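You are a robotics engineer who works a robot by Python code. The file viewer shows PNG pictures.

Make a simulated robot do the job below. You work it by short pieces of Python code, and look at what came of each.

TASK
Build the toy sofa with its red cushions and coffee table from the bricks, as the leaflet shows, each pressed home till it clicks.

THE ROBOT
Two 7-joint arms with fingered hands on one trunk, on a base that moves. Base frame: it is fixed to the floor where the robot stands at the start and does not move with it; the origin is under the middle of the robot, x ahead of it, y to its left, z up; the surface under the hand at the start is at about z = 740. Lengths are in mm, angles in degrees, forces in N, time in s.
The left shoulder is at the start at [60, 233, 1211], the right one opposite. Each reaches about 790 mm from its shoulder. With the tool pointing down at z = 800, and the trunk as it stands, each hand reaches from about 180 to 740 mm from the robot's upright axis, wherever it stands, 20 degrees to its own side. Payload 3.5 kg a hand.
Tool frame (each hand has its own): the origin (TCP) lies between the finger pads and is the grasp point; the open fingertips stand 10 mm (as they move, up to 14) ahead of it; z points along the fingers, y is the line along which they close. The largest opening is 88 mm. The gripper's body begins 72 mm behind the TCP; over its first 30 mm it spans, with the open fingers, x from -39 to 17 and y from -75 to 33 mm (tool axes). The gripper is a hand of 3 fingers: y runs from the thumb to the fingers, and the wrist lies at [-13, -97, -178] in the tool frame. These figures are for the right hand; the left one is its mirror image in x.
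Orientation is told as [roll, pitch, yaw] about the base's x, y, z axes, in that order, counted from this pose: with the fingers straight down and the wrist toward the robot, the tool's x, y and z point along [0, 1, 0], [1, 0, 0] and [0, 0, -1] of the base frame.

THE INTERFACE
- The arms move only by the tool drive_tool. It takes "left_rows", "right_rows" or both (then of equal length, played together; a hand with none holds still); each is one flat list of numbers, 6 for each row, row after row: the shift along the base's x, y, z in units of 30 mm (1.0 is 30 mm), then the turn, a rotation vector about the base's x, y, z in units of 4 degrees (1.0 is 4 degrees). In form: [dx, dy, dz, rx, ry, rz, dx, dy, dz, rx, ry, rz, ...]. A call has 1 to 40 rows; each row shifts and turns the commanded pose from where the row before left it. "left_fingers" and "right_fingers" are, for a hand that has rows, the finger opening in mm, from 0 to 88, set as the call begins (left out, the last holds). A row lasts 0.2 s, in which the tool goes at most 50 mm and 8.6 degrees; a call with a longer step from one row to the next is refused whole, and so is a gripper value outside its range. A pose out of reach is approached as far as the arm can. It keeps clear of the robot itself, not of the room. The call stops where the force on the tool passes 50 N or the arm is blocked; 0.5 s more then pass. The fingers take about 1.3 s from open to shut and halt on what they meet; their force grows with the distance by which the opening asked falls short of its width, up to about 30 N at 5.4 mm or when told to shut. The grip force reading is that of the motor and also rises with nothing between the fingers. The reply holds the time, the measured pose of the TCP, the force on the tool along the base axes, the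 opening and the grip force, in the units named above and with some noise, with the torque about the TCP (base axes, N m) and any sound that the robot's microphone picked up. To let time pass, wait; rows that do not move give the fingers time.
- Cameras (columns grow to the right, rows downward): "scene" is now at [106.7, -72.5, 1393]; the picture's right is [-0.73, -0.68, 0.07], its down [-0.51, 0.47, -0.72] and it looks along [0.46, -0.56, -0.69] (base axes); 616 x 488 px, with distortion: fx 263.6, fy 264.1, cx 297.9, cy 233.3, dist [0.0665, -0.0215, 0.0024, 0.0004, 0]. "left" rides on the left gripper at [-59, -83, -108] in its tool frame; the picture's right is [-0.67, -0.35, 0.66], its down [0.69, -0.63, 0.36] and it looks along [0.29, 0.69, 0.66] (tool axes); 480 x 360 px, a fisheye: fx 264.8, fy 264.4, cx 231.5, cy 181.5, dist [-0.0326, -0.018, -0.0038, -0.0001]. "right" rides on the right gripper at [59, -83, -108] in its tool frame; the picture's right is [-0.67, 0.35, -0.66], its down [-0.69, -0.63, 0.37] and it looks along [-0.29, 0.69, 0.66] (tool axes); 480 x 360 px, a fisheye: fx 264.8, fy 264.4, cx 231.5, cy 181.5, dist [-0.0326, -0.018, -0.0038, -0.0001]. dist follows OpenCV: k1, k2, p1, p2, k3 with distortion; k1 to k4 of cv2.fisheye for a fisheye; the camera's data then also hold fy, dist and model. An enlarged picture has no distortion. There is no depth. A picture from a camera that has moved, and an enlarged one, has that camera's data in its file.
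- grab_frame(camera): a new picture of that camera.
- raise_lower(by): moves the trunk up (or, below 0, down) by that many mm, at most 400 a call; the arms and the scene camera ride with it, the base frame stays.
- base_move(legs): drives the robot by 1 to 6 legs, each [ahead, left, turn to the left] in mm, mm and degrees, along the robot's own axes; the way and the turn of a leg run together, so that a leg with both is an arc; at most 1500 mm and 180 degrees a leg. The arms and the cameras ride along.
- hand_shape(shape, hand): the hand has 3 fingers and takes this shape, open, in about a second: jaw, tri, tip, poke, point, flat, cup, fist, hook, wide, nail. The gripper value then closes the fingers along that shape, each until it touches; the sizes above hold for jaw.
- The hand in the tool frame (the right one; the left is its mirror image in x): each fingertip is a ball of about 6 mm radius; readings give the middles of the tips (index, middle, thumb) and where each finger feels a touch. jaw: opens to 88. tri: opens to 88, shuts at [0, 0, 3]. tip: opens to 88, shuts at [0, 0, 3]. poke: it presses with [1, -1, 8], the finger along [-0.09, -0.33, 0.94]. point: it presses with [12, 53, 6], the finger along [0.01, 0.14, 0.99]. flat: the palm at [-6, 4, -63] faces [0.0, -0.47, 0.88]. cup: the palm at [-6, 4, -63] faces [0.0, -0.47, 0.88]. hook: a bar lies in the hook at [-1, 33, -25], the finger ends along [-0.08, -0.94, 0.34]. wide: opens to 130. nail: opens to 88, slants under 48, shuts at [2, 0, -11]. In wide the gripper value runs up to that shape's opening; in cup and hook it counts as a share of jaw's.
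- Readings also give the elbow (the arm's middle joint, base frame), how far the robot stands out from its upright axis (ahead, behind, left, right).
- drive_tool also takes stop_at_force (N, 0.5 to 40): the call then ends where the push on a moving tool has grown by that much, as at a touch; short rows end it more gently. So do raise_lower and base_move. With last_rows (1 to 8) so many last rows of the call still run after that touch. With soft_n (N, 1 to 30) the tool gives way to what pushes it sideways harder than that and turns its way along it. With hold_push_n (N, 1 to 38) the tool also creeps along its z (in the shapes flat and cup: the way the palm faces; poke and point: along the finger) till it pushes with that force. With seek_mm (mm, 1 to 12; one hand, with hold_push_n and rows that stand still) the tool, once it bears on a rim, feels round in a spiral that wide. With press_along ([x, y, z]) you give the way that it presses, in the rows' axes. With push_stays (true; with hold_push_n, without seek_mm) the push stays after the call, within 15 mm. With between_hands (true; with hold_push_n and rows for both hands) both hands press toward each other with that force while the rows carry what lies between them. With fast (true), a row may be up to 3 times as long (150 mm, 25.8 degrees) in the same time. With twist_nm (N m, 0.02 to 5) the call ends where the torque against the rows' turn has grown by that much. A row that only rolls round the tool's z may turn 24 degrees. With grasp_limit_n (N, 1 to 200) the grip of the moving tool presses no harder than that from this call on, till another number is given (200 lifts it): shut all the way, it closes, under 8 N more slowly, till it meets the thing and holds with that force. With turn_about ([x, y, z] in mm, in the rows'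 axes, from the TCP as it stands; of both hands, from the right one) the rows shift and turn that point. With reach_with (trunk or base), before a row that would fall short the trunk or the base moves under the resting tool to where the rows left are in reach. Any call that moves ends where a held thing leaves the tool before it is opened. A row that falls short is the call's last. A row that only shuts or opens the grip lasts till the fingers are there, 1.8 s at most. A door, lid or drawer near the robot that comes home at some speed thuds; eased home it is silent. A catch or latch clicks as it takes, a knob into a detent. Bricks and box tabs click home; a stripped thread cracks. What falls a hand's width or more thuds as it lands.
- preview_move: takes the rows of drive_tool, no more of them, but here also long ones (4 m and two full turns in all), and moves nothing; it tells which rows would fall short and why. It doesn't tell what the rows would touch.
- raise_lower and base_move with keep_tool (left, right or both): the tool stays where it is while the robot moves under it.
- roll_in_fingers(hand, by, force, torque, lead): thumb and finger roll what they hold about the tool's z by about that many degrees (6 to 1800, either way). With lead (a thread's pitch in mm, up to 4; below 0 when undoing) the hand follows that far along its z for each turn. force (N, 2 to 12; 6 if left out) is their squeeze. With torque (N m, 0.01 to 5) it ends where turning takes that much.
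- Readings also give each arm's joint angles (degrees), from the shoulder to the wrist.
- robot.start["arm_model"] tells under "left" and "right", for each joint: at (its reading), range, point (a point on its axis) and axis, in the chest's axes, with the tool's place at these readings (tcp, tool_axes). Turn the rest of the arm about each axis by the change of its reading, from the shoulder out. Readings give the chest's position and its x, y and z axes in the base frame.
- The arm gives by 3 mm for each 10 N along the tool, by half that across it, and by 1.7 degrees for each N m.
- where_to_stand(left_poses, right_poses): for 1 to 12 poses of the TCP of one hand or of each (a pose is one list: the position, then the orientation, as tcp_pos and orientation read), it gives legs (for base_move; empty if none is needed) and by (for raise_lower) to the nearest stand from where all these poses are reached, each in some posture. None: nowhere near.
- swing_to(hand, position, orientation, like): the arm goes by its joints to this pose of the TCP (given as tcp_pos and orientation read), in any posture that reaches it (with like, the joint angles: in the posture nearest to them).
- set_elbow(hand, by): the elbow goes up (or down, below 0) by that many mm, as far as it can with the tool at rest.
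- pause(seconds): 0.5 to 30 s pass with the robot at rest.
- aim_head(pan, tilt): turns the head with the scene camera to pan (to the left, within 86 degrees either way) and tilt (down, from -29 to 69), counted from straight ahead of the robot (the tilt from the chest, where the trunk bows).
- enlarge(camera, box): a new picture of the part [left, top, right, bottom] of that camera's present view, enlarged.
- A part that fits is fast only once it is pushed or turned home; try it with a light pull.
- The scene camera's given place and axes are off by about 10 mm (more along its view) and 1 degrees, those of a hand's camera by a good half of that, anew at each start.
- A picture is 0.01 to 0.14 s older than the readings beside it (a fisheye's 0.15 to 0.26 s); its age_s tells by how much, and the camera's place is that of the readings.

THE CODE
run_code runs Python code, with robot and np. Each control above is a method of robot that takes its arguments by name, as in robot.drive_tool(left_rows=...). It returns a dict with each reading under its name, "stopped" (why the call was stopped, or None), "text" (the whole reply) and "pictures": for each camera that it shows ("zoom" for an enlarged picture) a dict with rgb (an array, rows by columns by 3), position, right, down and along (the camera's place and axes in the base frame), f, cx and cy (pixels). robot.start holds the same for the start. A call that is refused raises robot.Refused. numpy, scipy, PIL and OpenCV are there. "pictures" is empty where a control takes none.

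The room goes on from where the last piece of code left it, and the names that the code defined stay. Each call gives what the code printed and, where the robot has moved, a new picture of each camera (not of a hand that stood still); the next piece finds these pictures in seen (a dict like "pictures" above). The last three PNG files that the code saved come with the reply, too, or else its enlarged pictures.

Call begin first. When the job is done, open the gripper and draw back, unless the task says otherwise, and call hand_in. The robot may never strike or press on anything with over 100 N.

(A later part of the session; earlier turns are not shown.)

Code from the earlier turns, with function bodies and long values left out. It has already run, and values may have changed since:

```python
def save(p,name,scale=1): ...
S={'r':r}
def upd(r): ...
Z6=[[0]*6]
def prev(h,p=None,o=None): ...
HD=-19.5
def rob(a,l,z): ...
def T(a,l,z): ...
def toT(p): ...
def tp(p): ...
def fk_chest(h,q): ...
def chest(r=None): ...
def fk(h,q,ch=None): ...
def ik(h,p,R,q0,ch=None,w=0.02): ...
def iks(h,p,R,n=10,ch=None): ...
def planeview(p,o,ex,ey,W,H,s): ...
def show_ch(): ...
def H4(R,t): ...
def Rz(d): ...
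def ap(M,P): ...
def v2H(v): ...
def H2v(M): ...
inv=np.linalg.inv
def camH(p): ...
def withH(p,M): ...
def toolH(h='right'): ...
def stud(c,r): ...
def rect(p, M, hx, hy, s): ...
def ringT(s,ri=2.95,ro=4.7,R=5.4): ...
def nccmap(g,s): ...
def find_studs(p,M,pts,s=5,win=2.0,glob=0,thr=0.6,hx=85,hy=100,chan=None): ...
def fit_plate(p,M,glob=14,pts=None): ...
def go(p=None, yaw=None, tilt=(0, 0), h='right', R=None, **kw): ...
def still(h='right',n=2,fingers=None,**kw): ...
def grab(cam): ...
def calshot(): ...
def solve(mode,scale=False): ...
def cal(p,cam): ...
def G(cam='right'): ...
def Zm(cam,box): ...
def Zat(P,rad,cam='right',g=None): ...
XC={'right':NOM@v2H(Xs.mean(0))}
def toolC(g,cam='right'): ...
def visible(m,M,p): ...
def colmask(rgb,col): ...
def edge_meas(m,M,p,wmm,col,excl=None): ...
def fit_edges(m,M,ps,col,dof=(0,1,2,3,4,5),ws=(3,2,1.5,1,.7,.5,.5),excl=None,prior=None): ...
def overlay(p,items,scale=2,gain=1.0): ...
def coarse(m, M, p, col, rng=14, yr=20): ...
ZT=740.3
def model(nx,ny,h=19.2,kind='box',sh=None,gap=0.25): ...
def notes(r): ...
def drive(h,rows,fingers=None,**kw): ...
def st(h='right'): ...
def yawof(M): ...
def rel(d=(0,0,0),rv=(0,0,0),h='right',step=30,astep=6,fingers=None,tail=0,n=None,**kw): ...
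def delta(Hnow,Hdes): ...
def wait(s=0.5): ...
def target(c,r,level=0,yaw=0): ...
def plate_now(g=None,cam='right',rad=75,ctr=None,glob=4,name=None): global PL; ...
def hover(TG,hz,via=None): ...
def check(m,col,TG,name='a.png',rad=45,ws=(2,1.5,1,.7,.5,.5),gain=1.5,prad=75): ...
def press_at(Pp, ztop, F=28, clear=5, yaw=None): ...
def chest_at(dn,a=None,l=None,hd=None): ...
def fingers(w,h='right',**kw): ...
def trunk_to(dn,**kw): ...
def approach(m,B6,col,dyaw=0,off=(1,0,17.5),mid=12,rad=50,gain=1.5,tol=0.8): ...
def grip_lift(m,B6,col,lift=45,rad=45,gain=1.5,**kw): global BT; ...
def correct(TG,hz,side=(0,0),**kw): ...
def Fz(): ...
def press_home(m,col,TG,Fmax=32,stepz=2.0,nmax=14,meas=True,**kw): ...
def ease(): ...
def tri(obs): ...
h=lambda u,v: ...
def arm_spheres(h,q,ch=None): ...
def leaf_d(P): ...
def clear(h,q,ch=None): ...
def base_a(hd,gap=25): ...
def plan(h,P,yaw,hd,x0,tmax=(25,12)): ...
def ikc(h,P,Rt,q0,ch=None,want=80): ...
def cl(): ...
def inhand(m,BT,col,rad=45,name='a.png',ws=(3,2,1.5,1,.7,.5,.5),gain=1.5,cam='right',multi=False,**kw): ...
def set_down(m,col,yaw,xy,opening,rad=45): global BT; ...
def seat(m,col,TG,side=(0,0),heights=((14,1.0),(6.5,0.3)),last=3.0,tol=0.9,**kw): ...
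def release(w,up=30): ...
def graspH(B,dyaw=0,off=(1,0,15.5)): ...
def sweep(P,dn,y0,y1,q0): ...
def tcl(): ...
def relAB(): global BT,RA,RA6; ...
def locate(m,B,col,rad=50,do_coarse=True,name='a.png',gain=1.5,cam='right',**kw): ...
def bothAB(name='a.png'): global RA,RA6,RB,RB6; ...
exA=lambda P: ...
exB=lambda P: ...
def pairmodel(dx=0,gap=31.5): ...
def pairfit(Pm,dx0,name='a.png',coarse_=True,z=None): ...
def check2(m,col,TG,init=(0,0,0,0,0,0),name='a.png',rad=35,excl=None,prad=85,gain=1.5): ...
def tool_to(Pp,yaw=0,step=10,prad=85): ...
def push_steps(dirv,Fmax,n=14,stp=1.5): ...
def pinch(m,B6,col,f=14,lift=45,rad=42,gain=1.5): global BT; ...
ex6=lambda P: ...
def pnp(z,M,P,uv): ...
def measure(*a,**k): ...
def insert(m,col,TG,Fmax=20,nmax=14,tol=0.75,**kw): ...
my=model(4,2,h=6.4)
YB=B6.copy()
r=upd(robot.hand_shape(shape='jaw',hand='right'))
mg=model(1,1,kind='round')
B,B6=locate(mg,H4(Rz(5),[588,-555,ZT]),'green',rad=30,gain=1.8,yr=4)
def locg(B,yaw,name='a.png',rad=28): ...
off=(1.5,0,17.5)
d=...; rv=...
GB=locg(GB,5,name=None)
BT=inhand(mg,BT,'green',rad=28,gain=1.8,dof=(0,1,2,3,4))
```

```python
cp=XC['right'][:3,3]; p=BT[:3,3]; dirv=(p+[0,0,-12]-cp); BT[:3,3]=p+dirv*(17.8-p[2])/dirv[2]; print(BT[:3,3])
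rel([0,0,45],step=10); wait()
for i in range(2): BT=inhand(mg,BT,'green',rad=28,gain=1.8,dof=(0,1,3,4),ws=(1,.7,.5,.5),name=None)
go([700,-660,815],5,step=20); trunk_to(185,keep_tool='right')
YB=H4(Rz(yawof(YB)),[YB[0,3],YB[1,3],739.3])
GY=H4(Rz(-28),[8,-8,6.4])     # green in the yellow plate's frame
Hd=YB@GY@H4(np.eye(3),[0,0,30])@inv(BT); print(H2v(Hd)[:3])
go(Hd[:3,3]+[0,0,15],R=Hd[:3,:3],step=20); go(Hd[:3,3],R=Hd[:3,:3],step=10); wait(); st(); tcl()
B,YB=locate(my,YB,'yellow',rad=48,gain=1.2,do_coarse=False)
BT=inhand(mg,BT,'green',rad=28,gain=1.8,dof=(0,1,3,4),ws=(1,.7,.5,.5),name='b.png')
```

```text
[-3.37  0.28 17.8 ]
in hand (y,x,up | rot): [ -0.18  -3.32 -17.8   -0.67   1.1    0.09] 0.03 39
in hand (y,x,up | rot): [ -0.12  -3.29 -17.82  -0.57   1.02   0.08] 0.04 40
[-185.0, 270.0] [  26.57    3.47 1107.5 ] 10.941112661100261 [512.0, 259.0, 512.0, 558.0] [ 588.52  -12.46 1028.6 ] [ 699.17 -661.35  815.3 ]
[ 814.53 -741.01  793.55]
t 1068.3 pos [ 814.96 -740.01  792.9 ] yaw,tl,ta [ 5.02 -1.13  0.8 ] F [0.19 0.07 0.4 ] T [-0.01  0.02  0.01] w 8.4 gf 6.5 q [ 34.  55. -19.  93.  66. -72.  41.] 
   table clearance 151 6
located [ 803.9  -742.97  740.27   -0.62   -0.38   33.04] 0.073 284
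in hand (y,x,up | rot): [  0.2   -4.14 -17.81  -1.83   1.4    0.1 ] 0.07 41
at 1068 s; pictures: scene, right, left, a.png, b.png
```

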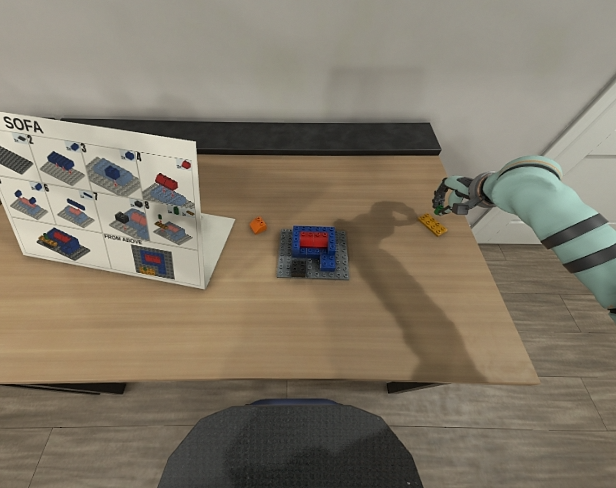

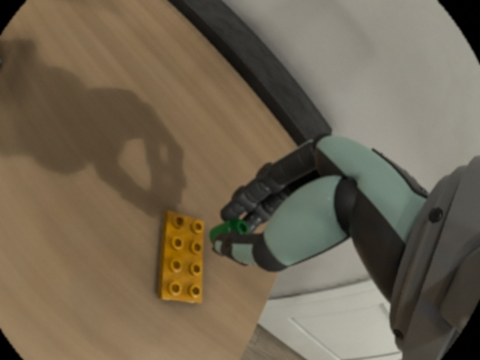

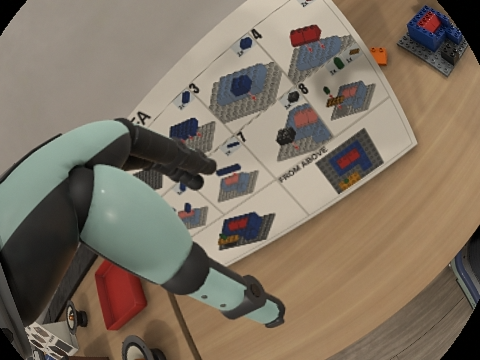

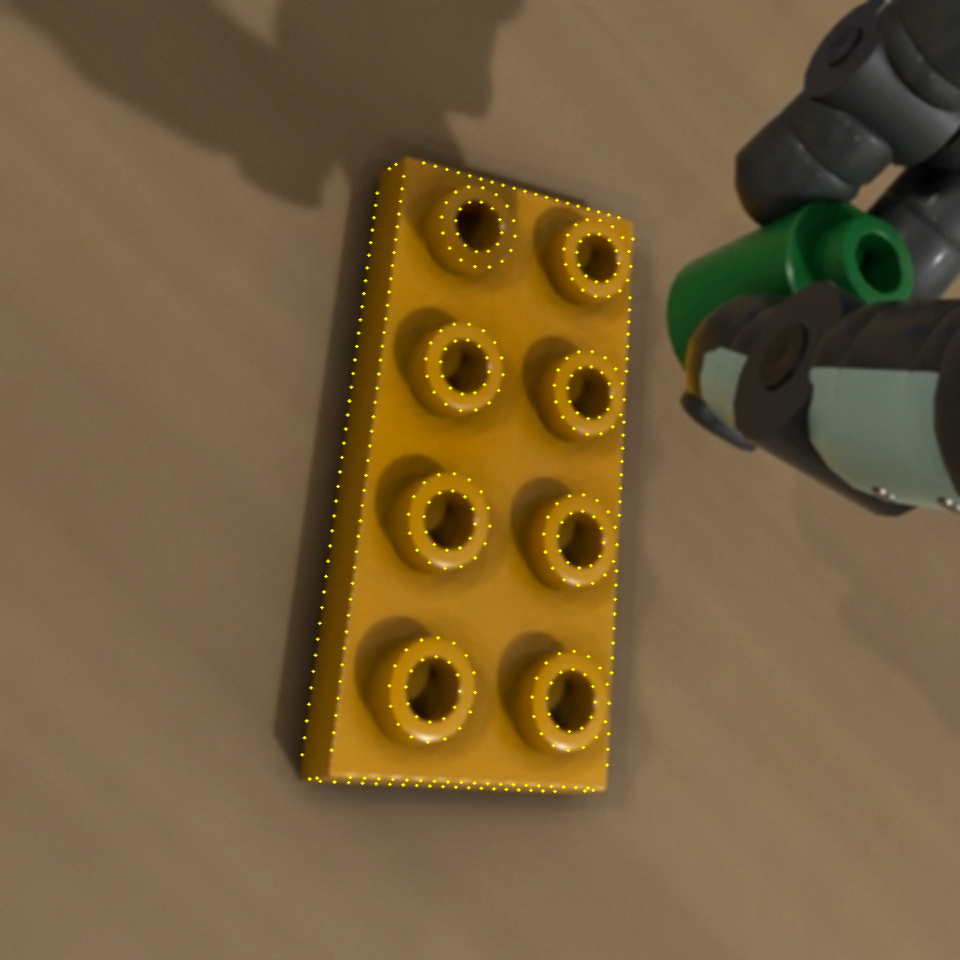

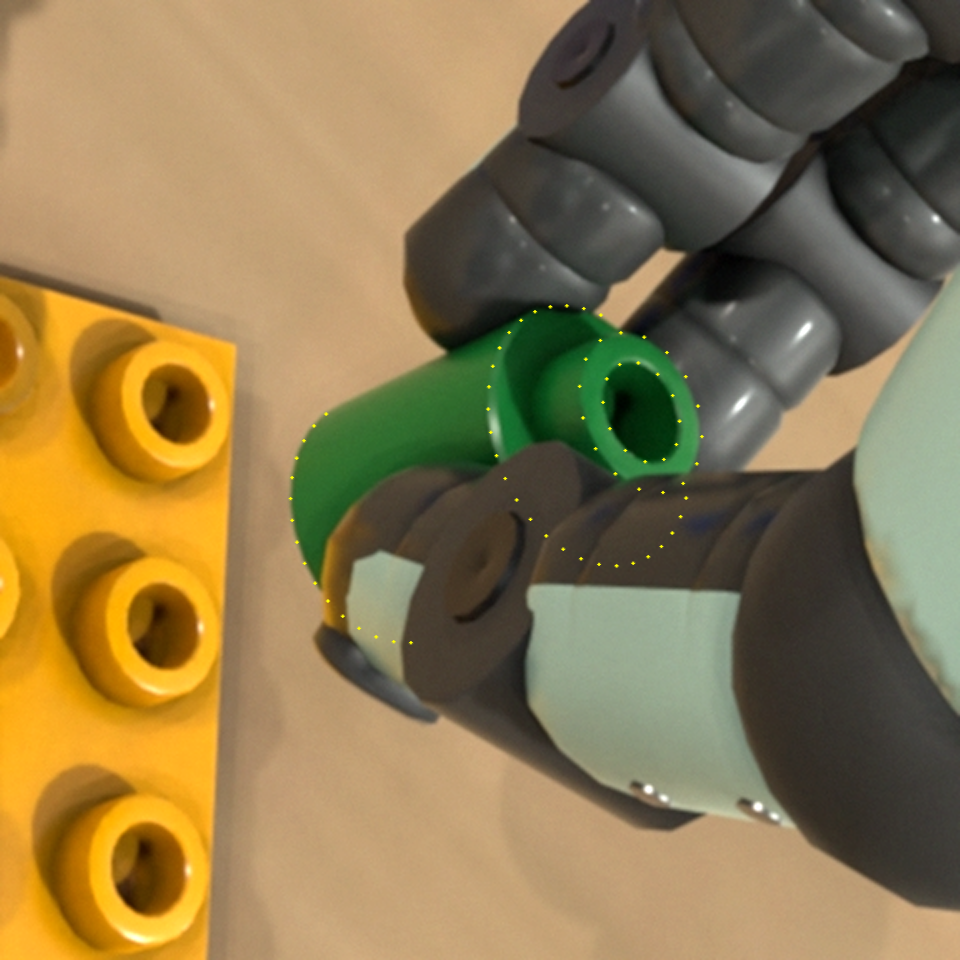

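```python
def mgy(name=None,gd=(0,1,3,4)):
    global BT,YB
    BT=inhand(mg,BT,'green',rad=28,gain=1.8,dof=gd,ws=(1.5,1,.7,.5,.5),name=None); g=S['g']; Ht=toolC(g)
    z=Zat(YB[:3,3]+[0,0,10],48,'right',g)
    Y,e,n=fit_edges(my,H4(Rz(yawof(YB)),YB[:3,3]),z,'yellow',dof=(0,1,2,5),ws=(3,2,1.5,1,.7,.5,.5)); YB=Y
    Gw=Ht@BT; Gy=inv(Y)@Gw; ax=Gy[:3,2]
    E=np.r_[Gy[:3,3]-GY[:3,3],-np.degrees(ax[1]),np.degrees(ax[0])]
    print('yellow',H2v(Y),round(e,3),n,'| green err',E)
    if name: save(overlay(z,[(my,Y),(mg,Gw)],2,1.3),name)
    S['Eg']=E; return E
def cgy(hz,rot=True):
    E=S['Eg']; Ry=YB[:3,:3]; rv=Ry@np.r_[-E[3],-E[4],0]*(0.7 if rot else 0)
    d=Ry@np.r_[-E[:2],hz-E[2]]-np.cross(np.radians(rv),[0,0,-17.8])
    rel(d,rv,step=8,tail=2); wait()
mgy()
for hz in (14,7,5.5):
    cgy(hz); mgy('a.png'); st()
    if abs(Fz())>2.5: break
```

```text
in hand (y,x,up | rot): [  0.25  -4.08 -17.82  -1.81   1.31   0.1 ] 0.063 41
yellow [ 803.57 -742.72  740.69    0.      0.     32.93] 0.077 275 | green err [ 1.6  -0.55 28.74 -0.95  0.67]
in hand (y,x,up | rot): [ -0.2   -4.14 -17.8   -1.95   2.35   0.11] 0.069 37
yellow [ 803.4  -742.64  739.7     0.      0.     32.94] 0.082 250 | green err [-1.91  0.39 13.12 -0.04  1.43]
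t 1069.6 pos [ 812.06 -740.5   776.9 ] yaw,tl,ta [ 5.02 -0.99  1.29] F [-0.13  0.06  0.4 ] T [0.   0.   0.03] w 8.4 gf 7.5 q [ 33.  54. -19.  92.  65. -69.  40.] 
in hand (y,x,up | rot): [ -0.09  -4.25 -17.81  -2.02   2.07   0.11] 0.072 37
yellow [ 803.82 -742.44  739.25    0.      0.     32.97] 0.09 226 | green err [ 0.23 -0.11  6.26  0.06  0.1 ]
t 1070.8 pos [ 813.64 -740.16  770.6 ] yaw,tl,ta [ 4.67 -1.73  2.15] F [ 0.42 -0.28 -0.1 ] T [-0.02 -0.02 -0.01] w 8.4 gf 6.8 q [ 32.  53. -19.  91.  64. -67.  39.] 
in hand (y,x,up | rot): [ -0.32  -4.06 -17.81  -1.72   2.6    0.1 ] 0.058 37
yellow [ 803.81 -742.41  739.23    0.      0.     32.93] 0.085 230 | green err [0.11 0.13 6.29 0.57 0.42]
t 1072.0 pos [ 813.54 -740.19  770.6 ] yaw,tl,ta [ 4.67 -1.73  2.15] F [-0.06 -0.13  0.4 ] T [-0.02 -0.02 -0.01] w 8.4 gf 7.1 q [ 32.  53. -19.  91.  64. -67.  39.]
at 1072 s; pictures: scene, right, a.png
```

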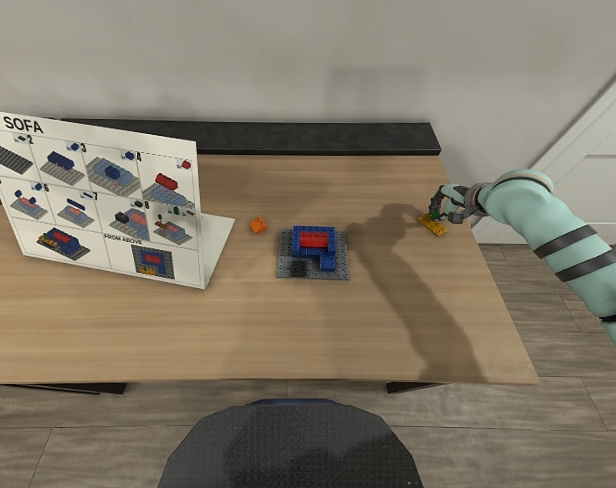

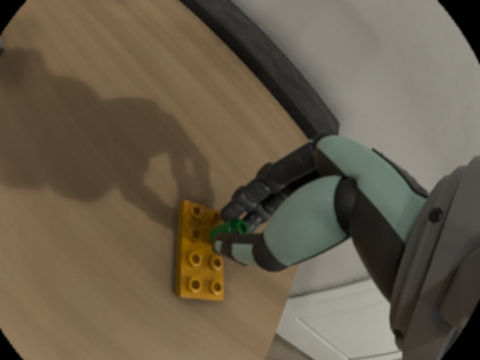

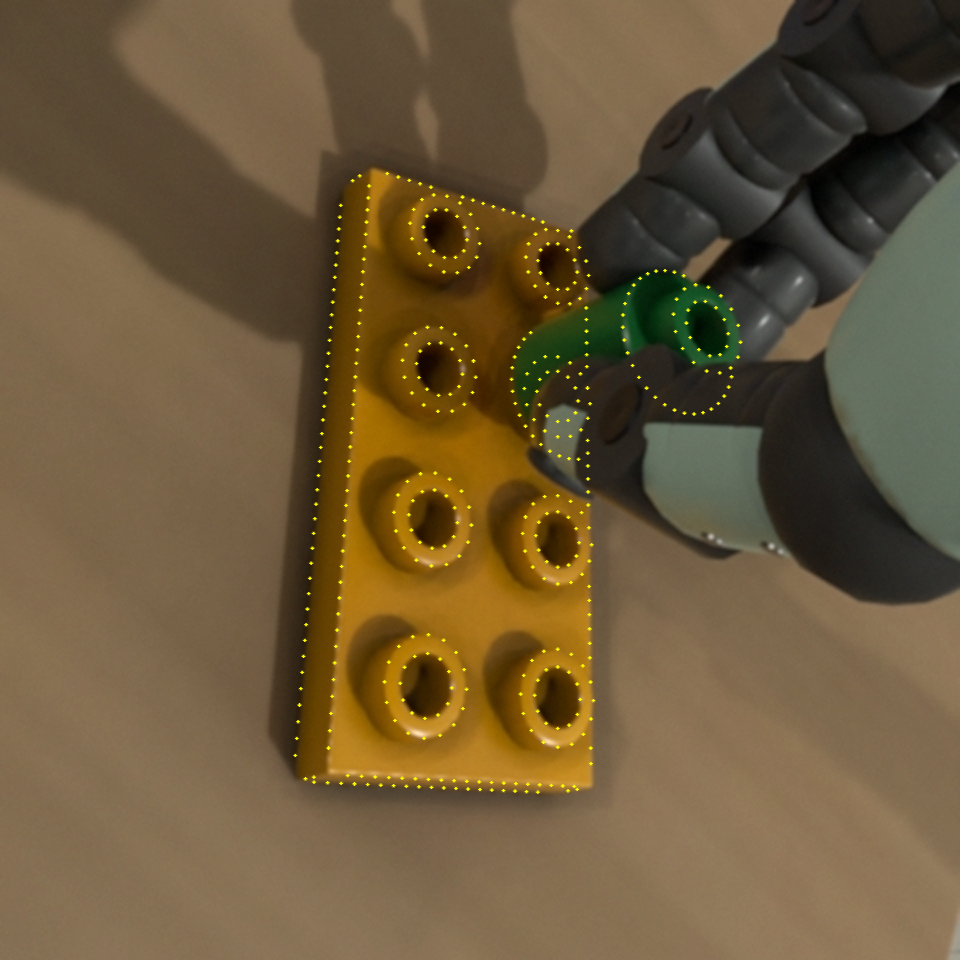

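```python
ok=False
for i in range(12):
    E=S['Eg']; F=Fz()
    if E[2]>2.4 and np.hypot(*E[:2])>0.75:
        d=YB[:3,:3]@np.r_[-E[:2]*.8,0]; d[2]=0.8 if F>3 else (-0.8 if F<1 else 0); print(' lateral',d); r=rel(d,tail=3)
    elif F>8: break
    else: r=rel([0,0,-1.1],tail=3)
    st()
    if 'click' in r['text']: ok=True; break
    mgy()
print(ok); mgy('a.png')
```

```text
t 1072.9 pos [ 813.83 -740.41  770.4 ] yaw,tl,ta [ 4.67 -1.73  2.15] F [-0.4   1.13  0.5 ] T [-0.02 -0.02 -0.03] w 8.4 gf 7.0 q [ 32.  53. -19.  91.  64. -67.  39.] 
in hand (y,x,up | rot): [ -0.57  -3.45 -17.81  -0.18   3.17   0.02] 0.038 38
yellow [ 803.2  -742.45  739.92    0.      0.     32.84] 0.083 228 | green err [0.03 0.79 5.26 2.08 0.23]
 lateral [ 0.32 -0.55 -0.8 ]
t 1073.8 pos [ 815.33 -739.24  768.  ] yaw,tl,ta [ 4.67 -1.73  2.15] F [-0.11  0.6   0.2 ] T [0.02 0.02 0.  ] w 8.4 gf 6.7 q [ 32.  53. -19.  91.  64. -67.  39.] 
in hand (y,x,up | rot): [ -0.64  -3.38 -17.81   0.02   3.33   0.01] 0.034 38
yellow [ 803.74 -741.83  739.94    0.      0.     32.86] 0.086 216 | green err [0.24 0.61 4.35 2.44 0.27]
t 1074.7 pos [ 814.43 -740.3   767.9 ] yaw,tl,ta [ 4.67 -1.73  2.15] F [-0.83  0.24  0.5 ] T [-0.01 -0.    0.  ] w 8.4 gf 7.5 q [ 32.  53. -19.  91.  63. -67.  39.] 
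in hand (y,x,up | rot): [ -0.55  -3.45 -17.82  -0.08   3.17   0.02] 0.032 38
yellow [ 803.68 -742.05  739.69    0.      0.     32.84] 0.091 211 | green err [0.11 0.29 3.32 2.18 0.1 ]
t 1075.8 pos [ 815.   -740.42  767.5 ] yaw,tl,ta [ 4.67 -1.73  2.15] F [0.06 0.44 0.7 ] T [ 0.03 -0.03 -0.04] w 8.4 gf 6.7 q [ 32.  53. -19.  91.  63. -67.  39.] 
in hand (y,x,up | rot): [ -0.26  -3.59 -17.84  -0.3    2.74   0.03] 0.032 37
yellow [ 804.23 -742.19  739.69    0.      0.     32.81] 0.085 210 | green err [ 0.28  0.13  2.84  1.77 -0.19]
t 1076.7 pos [ 814.77 -741.56  766.8 ] yaw,tl,ta [ 4.67 -1.73  2.15] F [-0.62  0.84  4.  ] T [-0.04  0.01  0.01] w 8.4 gf 7.0 q [ 32.  53. -19.  91.  63. -66.  38.] 
in hand (y,x,up | rot): [  0.05  -3.53 -17.85   0.9    2.69  -0.03] 0.038 39
yellow [ 804.16 -742.94  739.82    0.      0.     32.88] 0.084 217 | green err [ 0.42  0.02  2.17  2.86 -0.75]
t 1077.6 pos [ 815.8  -740.56  764.4 ] yaw,tl,ta [ 4.47 -1.94  2.16] F [0.78 0.81 4.7 ] T [0.01 0.01 0.  ] w 8.5 gf 7.2 q [ 32.  52. -20.  90.  63. -66.  38.] 
in hand (y,x,up | rot): [  0.2   -3.93 -17.86  -0.06   2.65   0.02] 0.043 39
yellow [ 803.73 -741.95  740.61    0.      0.     32.85] 0.096 208 | green err [ 0.55 -0.27  1.21  1.92 -0.48]
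t 1078.5 pos [ 814.85 -740.89  764.8 ] yaw,tl,ta [ 4.47 -1.94  2.16] F [0.99 1.09 3.7 ] T [ 0.02 -0.   -0.03] w 8.5 gf 7.3 q [ 32.  52. -20.  90.  63. -66.  38.] 
in hand (y,x,up | rot): [  0.19  -4.01 -17.86  -0.2    2.74   0.03] 0.04 38
yellow [ 804.   -742.33  740.24    0.      0.     32.89] 0.098 207 | green err [ 0.5  -0.27  0.39  1.82 -0.3 ]
t 1079.4 pos [ 814.13 -741.25  763.7 ] yaw,tl,ta [ 4.47 -1.94  2.16] F [-0.67  0.4   3.6 ] T [ 0.   -0.01  0.04] w 8.5 gf 7.3 q [ 32.  52. -20.  90.  63. -66.  38.] 
in hand (y,x,up | rot): [  0.18  -4.04 -17.86  -0.3    2.81   0.03] 0.04 39
yellow [ 804.73 -741.31  739.67    0.      0.     33.06] 0.085 203 | green err [ 0.52 -0.27 -0.53  1.83 -0.1 ]
   >> heard: click
t 1080.3 pos [ 814.1  -741.16  763.3 ] yaw,tl,ta [ 4.47 -1.94  2.16] F [-0.02  0.95  4.2 ] T [-0.01 -0.03  0.02] w 8.5 gf 7.5 q [ 32.  52. -20.  90.  63. -66.  38.] 
True
in hand (y,x,up | rot): [  0.32  -4.2  -17.87  -0.79   2.53   0.05] 0.04 38
yellow [ 804.69 -741.35  739.71    0.      0.     33.08] 0.088 205 | green err [ 0.68 -0.39 -1.04  1.26 -0.14]
at 1080 s; pictures: scene, right, a.png
```

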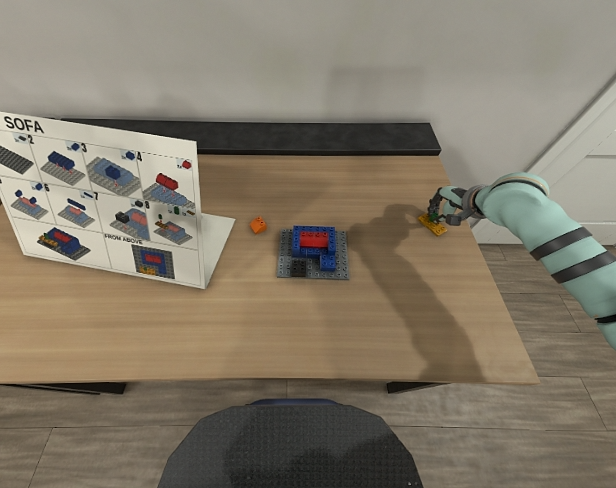

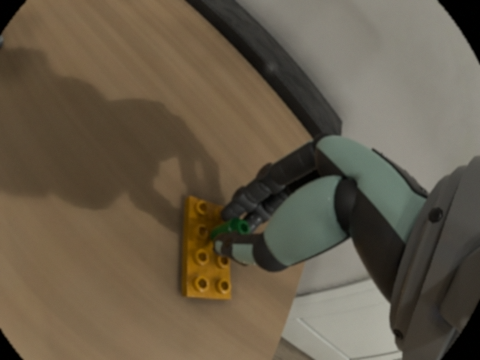

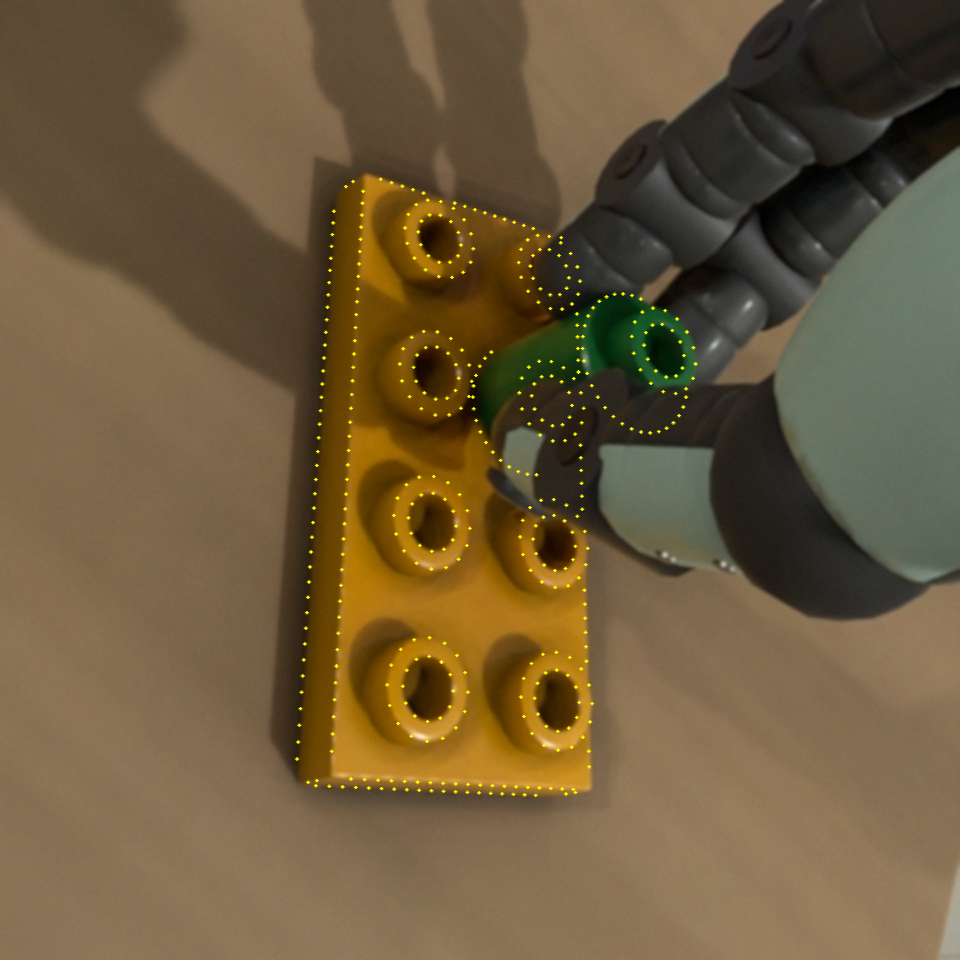

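```python
rel([0,0,-1.1],tail=3); st()
ease(); drive('right',Z6,0,grasp_limit_n=9); wait(0.5)
BT=inv(toolC(G()))@YB
rel([0,0,7],step=2); wait(1); st()
BT=inhand(my,BT,'yellow',rad=48,gain=1.2,name=None)
wait(4); st(); print(S['r'].get('right_touch'))
BT=inhand(my,BT,'yellow',rad=48,gain=1.2)
```

```text
t 1081.2 pos [ 814.28 -740.46  763.6 ] yaw,tl,ta [ 4.58 -2.03  2.17] F [ 1.71 -0.03  6.5 ] T [-0.04 -0.01  0.01] w 8.8 gf 6.6 q [ 32.  52. -20.  90.  63. -66.  38.] 
t 1083.0 pos [ 813.91 -741.23  764.4 ] yaw,tl,ta [ 4.56 -1.85  1.95] F [ 0.26 -0.44  1.4 ] T [-0.01 -0.04 -0.02] w 8.8 gf 7.0 q [ 32.  52. -20.  90.  63. -66.  38.] 
t 1085.9 pos [ 814.72 -742.    770.9 ] yaw,tl,ta [ 4.57 -1.84  2.15] F [-0.88 -0.21 -0.6 ] T [-0.02 -0.01  0.01] w 7.9 gf 9.3 q [ 32.  53. -19.  91.  64. -67.  39.] 
in hand (y,x,up | rot): [-11.43  -1.2  -23.52  -1.16   2.43  27.87] 0.071 249
t 1089.9 pos [ 814.72 -742.    770.9 ] yaw,tl,ta [ 4.57 -1.84  2.15] F [-0.88 -0.52 -0.2 ] T [ 0.   -0.01 -0.01] w 8.1 gf 8.9 q [ 32.  53. -19.  91.  64. -67.  39.] 
[[2.9, 5.2, 3.6], [-7.1, 5.8, 3.0], [-0.9, -8.0, 2.1]]
in hand (y,x,up | rot): [-11.47  -1.4  -23.49  -1.48   2.23  28.75] 0.072 250
at 1090 s; pictures: scene, right, a.png
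```

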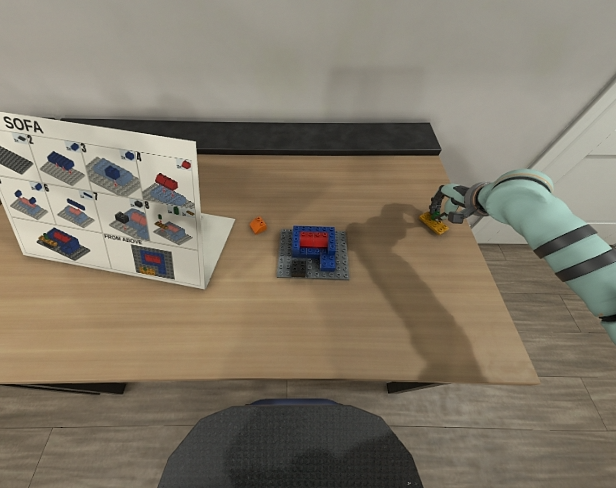

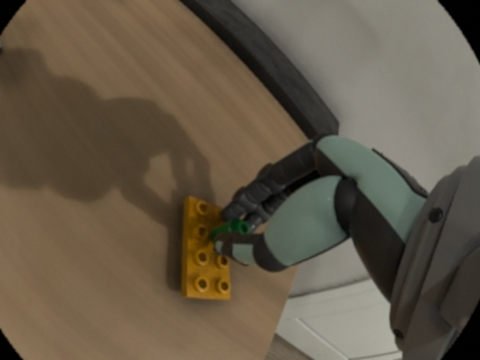

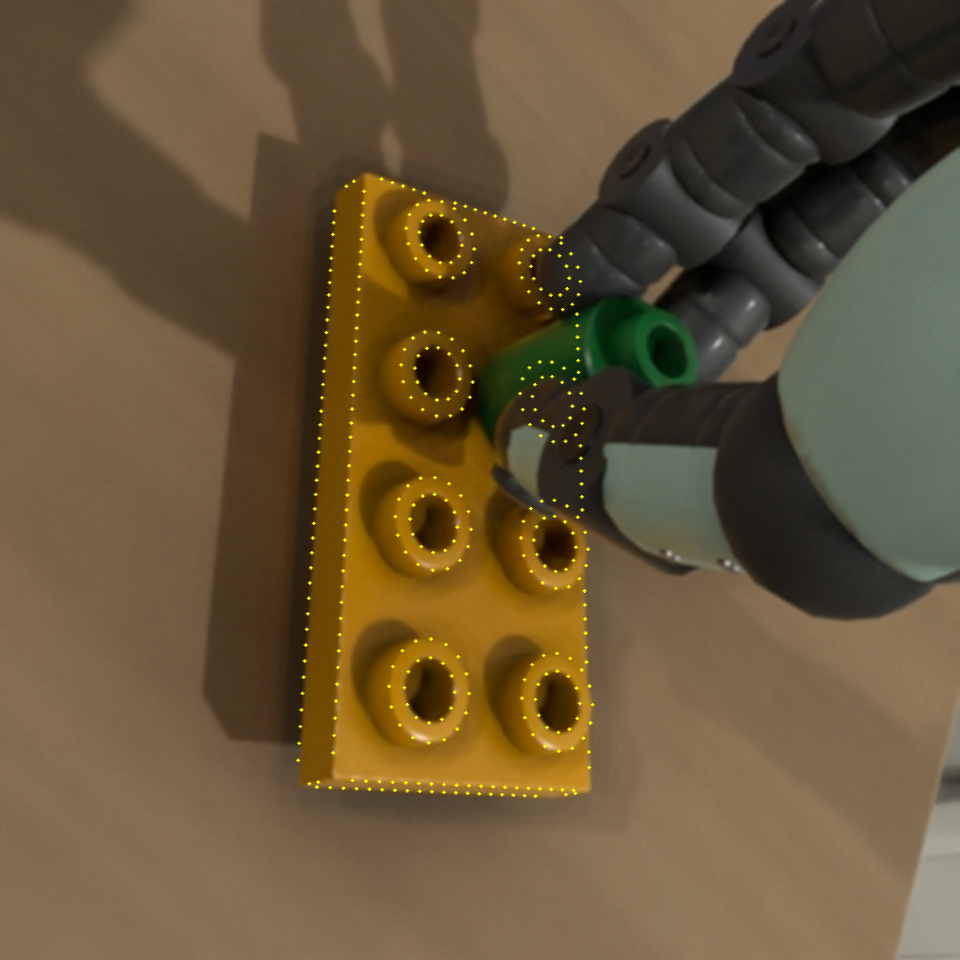

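```python
TG=target(2.5,6.5,19.2,yaw=90)
rel([0,0,60],step=12)
go([700,-580,835],35,step=20,astep=4); trunk_to(220,keep_tool='right'); st()
hover(TG,48); cl(); tcl()
hover(TG,28)
kwy=dict(rad=48,prad=90,gain=1.2)
E=measure(my,'yellow',TG,ws=(3,2,1.5,1,.7,.5,.5),**kwy)
```

```text
[-220.0, 235.0] [  15.48    2.72 1139.9 ] 8.754441364940382 [513.0, 259.0, 522.0, 527.0] [ 588.86  -12.24 1063.5 ] [ 699.92 -577.49  833.9 ]
t 1095.1 pos [ 699.92 -577.49  833.9 ] yaw,tl,ta [35.2  -0.06 -0.08] F [-0.32 -0.01  0.  ] T [0.01 0.   0.01] w 8.1 gf 8.8 q [ 31.  51. -29. 118.  70. -80.  38.] 
t 1097.6 pos [ 678.58 -396.21  837.9 ] yaw,tl,ta [59.12  0.24  2.71] F [ 0.45 -0.37  0.5 ] T [-0.01 -0.01  0.  ] w 9.1 gf 9.3 q [ 46.  31. -44. 109.  71. -81.  30.] 
   clearance 127 21 elbow [ 501.1  -737.43  940.2 ] z 837.9 [ 46.  31. -44. 109.  71. -81.  30.] [-220.0, 235.0]
   table clearance 144 6
t 1098.7 pos [ 681.67 -399.25  816.4 ] yaw,tl,ta [59.13  0.16  2.66] F [ 0.41  0.04 -0.4 ] T [-0.01 -0.03  0.  ] w 8.6 gf 9.2 q [ 44.  30. -45. 107.  69. -78.  26.] 
in hand (y,x,up | rot): [-11.49  -2.29 -23.66  -2.89   1.8   29.21] 0.086 229
plate [ 722.81 -440.65  751.4    -0.12    0.06   -2.13] 0.35 13
ERR (plate axes) [ 0.42 -2.07 27.09 -0.16 -1.51  0.37]
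at 1099 s; pictures: scene, right, left, a.png, b.png
```

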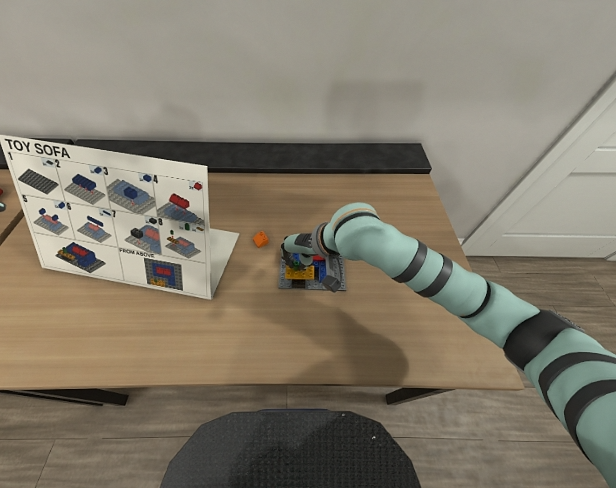

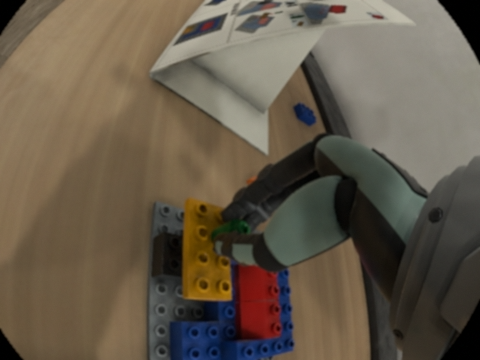

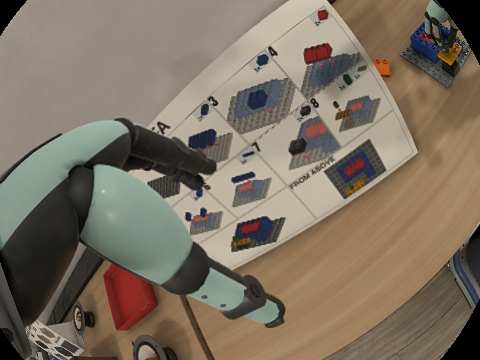

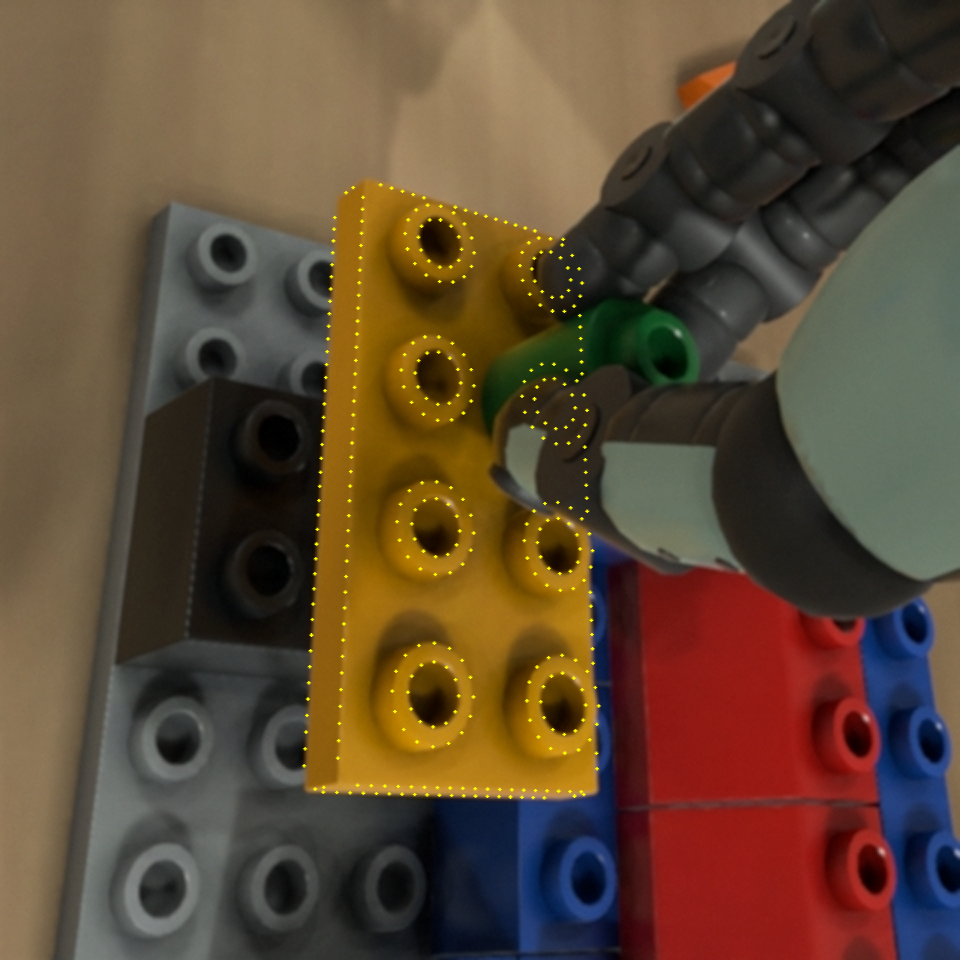

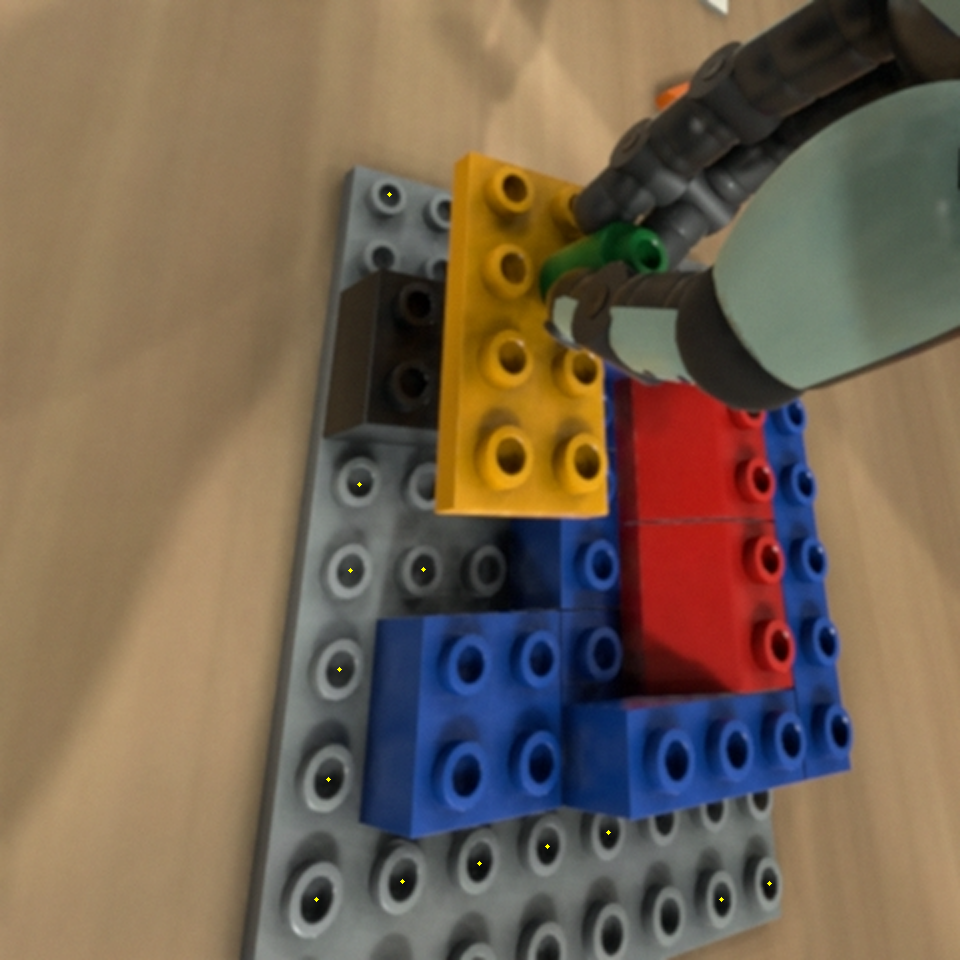

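```python
ok=seat(my,'yellow',TG,side=(0,0),heights=((15,1),(7,1)),last=4.6,**kwy); print(ok)
```

```text
corr [  0.34   1.94 -12.17] [ 0.21  1.5  -0.37]
in hand (y,x,up | rot): [-11.55  -2.24 -23.59  -3.01   1.9   28.81] 0.083 216
plate [ 723.99 -441.1   751.29   -0.11    0.06   -1.94] 0.43 10
ERR (plate axes) [ 0.42  0.85 15.72 -0.25 -0.08 -0.49]
t 1100.1 pos [ 683.22 -397.33  806.2 ] yaw,tl,ta [58.8   1.6   2.96] F [-1.   -0.46 -0.1 ] T [ 0.02  0.01 -0.04] w 8.6 gf 9.0 q [ 43.  29. -45. 105.  69. -78.  25.] 
  corr [-0.51 -0.91 -8.68] [0.25 0.07 0.49]
in hand (y,x,up | rot): [-11.69  -2.19 -23.39  -3.07   1.93  28.55] 0.092 224
plate [ 723.79 -440.12  750.62   -0.1     0.08   -2.03] 0.17 9
ERR (plate axes) [-0.24 -0.14  7.33  0.29 -0.1  -0.15]
t 1101.5 pos [ 681.86 -397.38  797.  ] yaw,tl,ta [59.21  1.67  3.44] F [-0.9   0.74 -1.  ] T [ 0.   -0.01  0.01] w 8.6 gf 9.0 q [ 42.  29. -45. 104.  69. -76.  22.] 
  corr [ 0.26  0.26 -2.79] [-0.29  0.11  0.15]
in hand (y,x,up | rot): [-11.67  -2.17 -23.41  -3.02   1.95  28.55] 0.09 223
plate [ 723.46 -441.61  751.27   -0.14    0.06   -2.18] 0.24 8
ERR (plate axes) [-0.3  -0.11  4.22 -0.3  -0.02 -0.15]
t 1102.9 pos [ 682.02 -397.22  794.6 ] yaw,tl,ta [59.2   1.62  2.94] F [ 0.95  0.02 -0.2 ] T [ 0.01 -0.01 -0.01] w 8.6 gf 8.7 q [ 43.  29. -45. 103.  68. -76.  23.] 
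True
at 1103 s; pictures: scene, right, a.png, b.png
```

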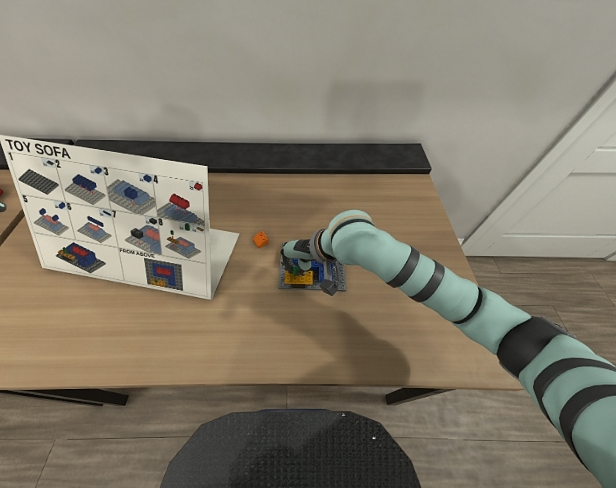

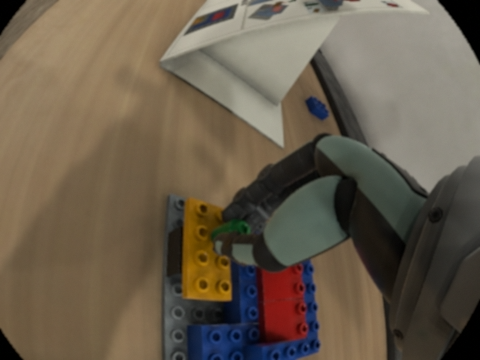

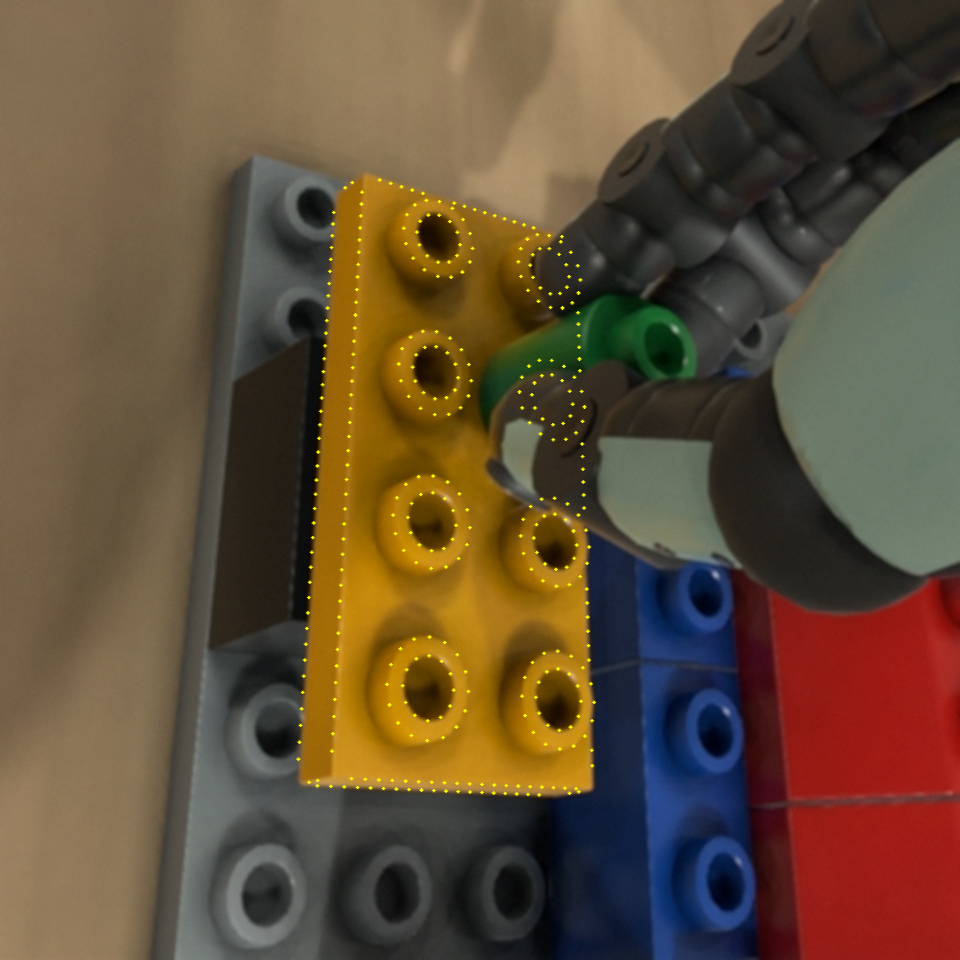

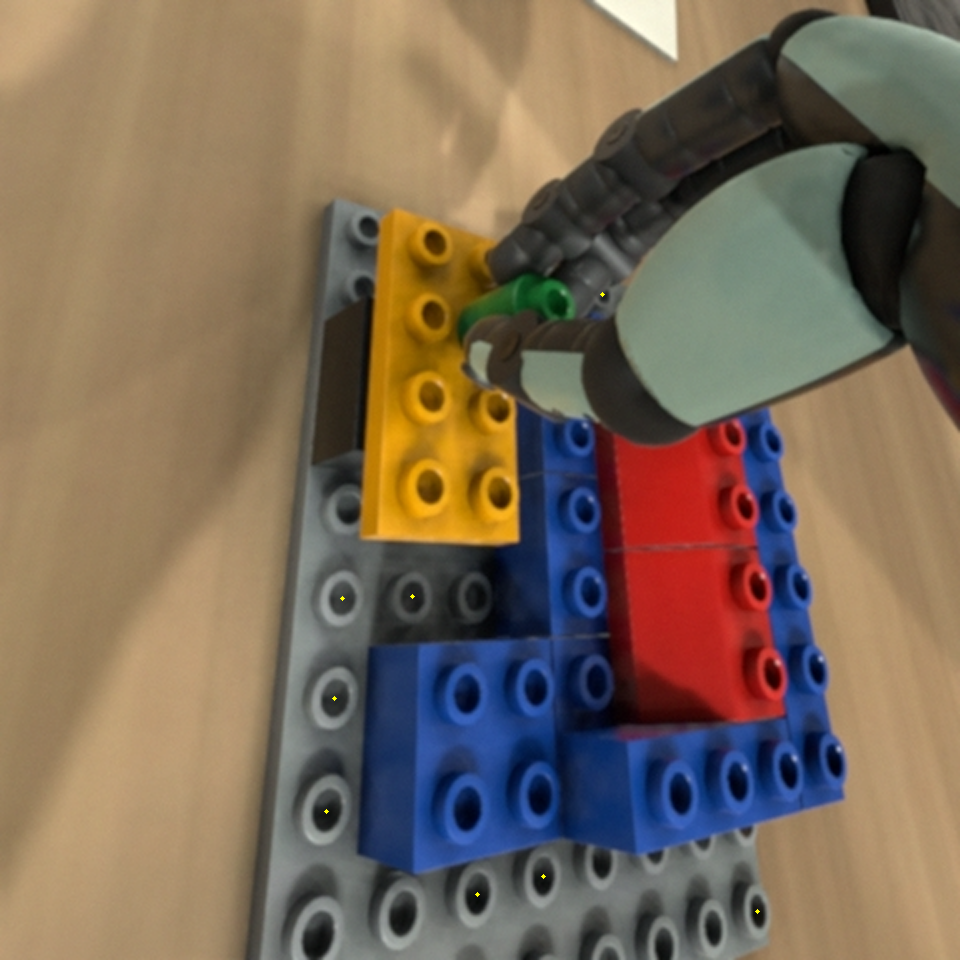

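```python
ok=insert(my,'yellow',TG,Fmax=7.5,nmax=7,**kwy); print(ok)
E=measure(my,'yellow',TG,pname=None,**kwy)
```

```text
t 1104.0 pos [ 682.02 -395.74  793.1 ] yaw,tl,ta [59.3   1.63  2.94] F [-0.09 -0.03  1.1 ] T [0.01 0.   0.02] w 8.5 gf 9.4 q [ 42.  28. -45. 103.  68. -76.  22.] 
in hand (y,x,up | rot): [-11.55  -2.44 -23.46  -3.54   1.67  28.75] 0.084 227
plate [ 723.11 -440.99  750.71   -0.09    0.09   -2.27] 0.22 8
ERR (plate axes) [ 0.04 -0.09  3.33 -0.29 -0.58  0.11]
t 1104.9 pos [ 681.63 -397.04  793.  ] yaw,tl,ta [59.3   1.63  2.94] F [1.34 1.01 2.7 ] T [-0.    0.04  0.01] w 8.2 gf 9.1 q [ 42.  28. -45. 103.  68. -76.  22.] 
in hand (y,x,up | rot): [-11.59  -2.38 -23.12  -3.2    2.74  28.66] 0.088 237
plate [ 723.34 -442.68  751.6    -0.05    0.15   -2.04] 0.23 8
ERR (plate axes) [ 0.32 -0.06  2.69 -1.11  0.12 -0.1 ]
t 1105.8 pos [ 681.44 -395.3   791.7 ] yaw,tl,ta [59.3   1.63  2.94] F [0.68 0.77 3.8 ] T [-0.01  0.01  0.01] w 8.3 gf 9.4 q [ 42.  28. -45. 103.  68. -75.  22.] 
in hand (y,x,up | rot): [-12.23  -2.66 -22.49  -3.67   4.62  28.8 ] 0.085 242
plate [ 722.96 -441.1   752.27   -0.07    0.13   -2.05] 0.16 7
ERR (plate axes) [ 0.45 -0.13  2.35 -3.07  0.65  0.02]
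t 1106.8 pos [ 682.46 -395.79  790.4 ] yaw,tl,ta [59.2   1.57  3.03] F [1.35 0.37 6.  ] T [-0.05  0.01  0.02] w 8.3 gf 9.2 q [ 42.  28. -45. 103.  68. -75.  22.] 
in hand (y,x,up | rot): [-12.57  -2.54 -21.84  -3.21   6.6   28.75] 0.088 243
plate [ 722.32 -440.96  751.31   -0.02    0.17   -1.87] 0.25 7
ERR (plate axes) [ 0.5  -0.11  2.14 -4.44  1.95 -0.14]
False
in hand (y,x,up | rot): [-12.6   -2.51 -21.81  -3.2    6.64  28.77] 0.094 233
plate [ 722.32 -440.96  751.31   -0.02    0.17   -1.86] 0.25 7
ERR (plate axes) [ 0.47 -0.13  2.17 -4.47  1.98 -0.12]
at 1107 s; pictures: scene, right, a.png
```

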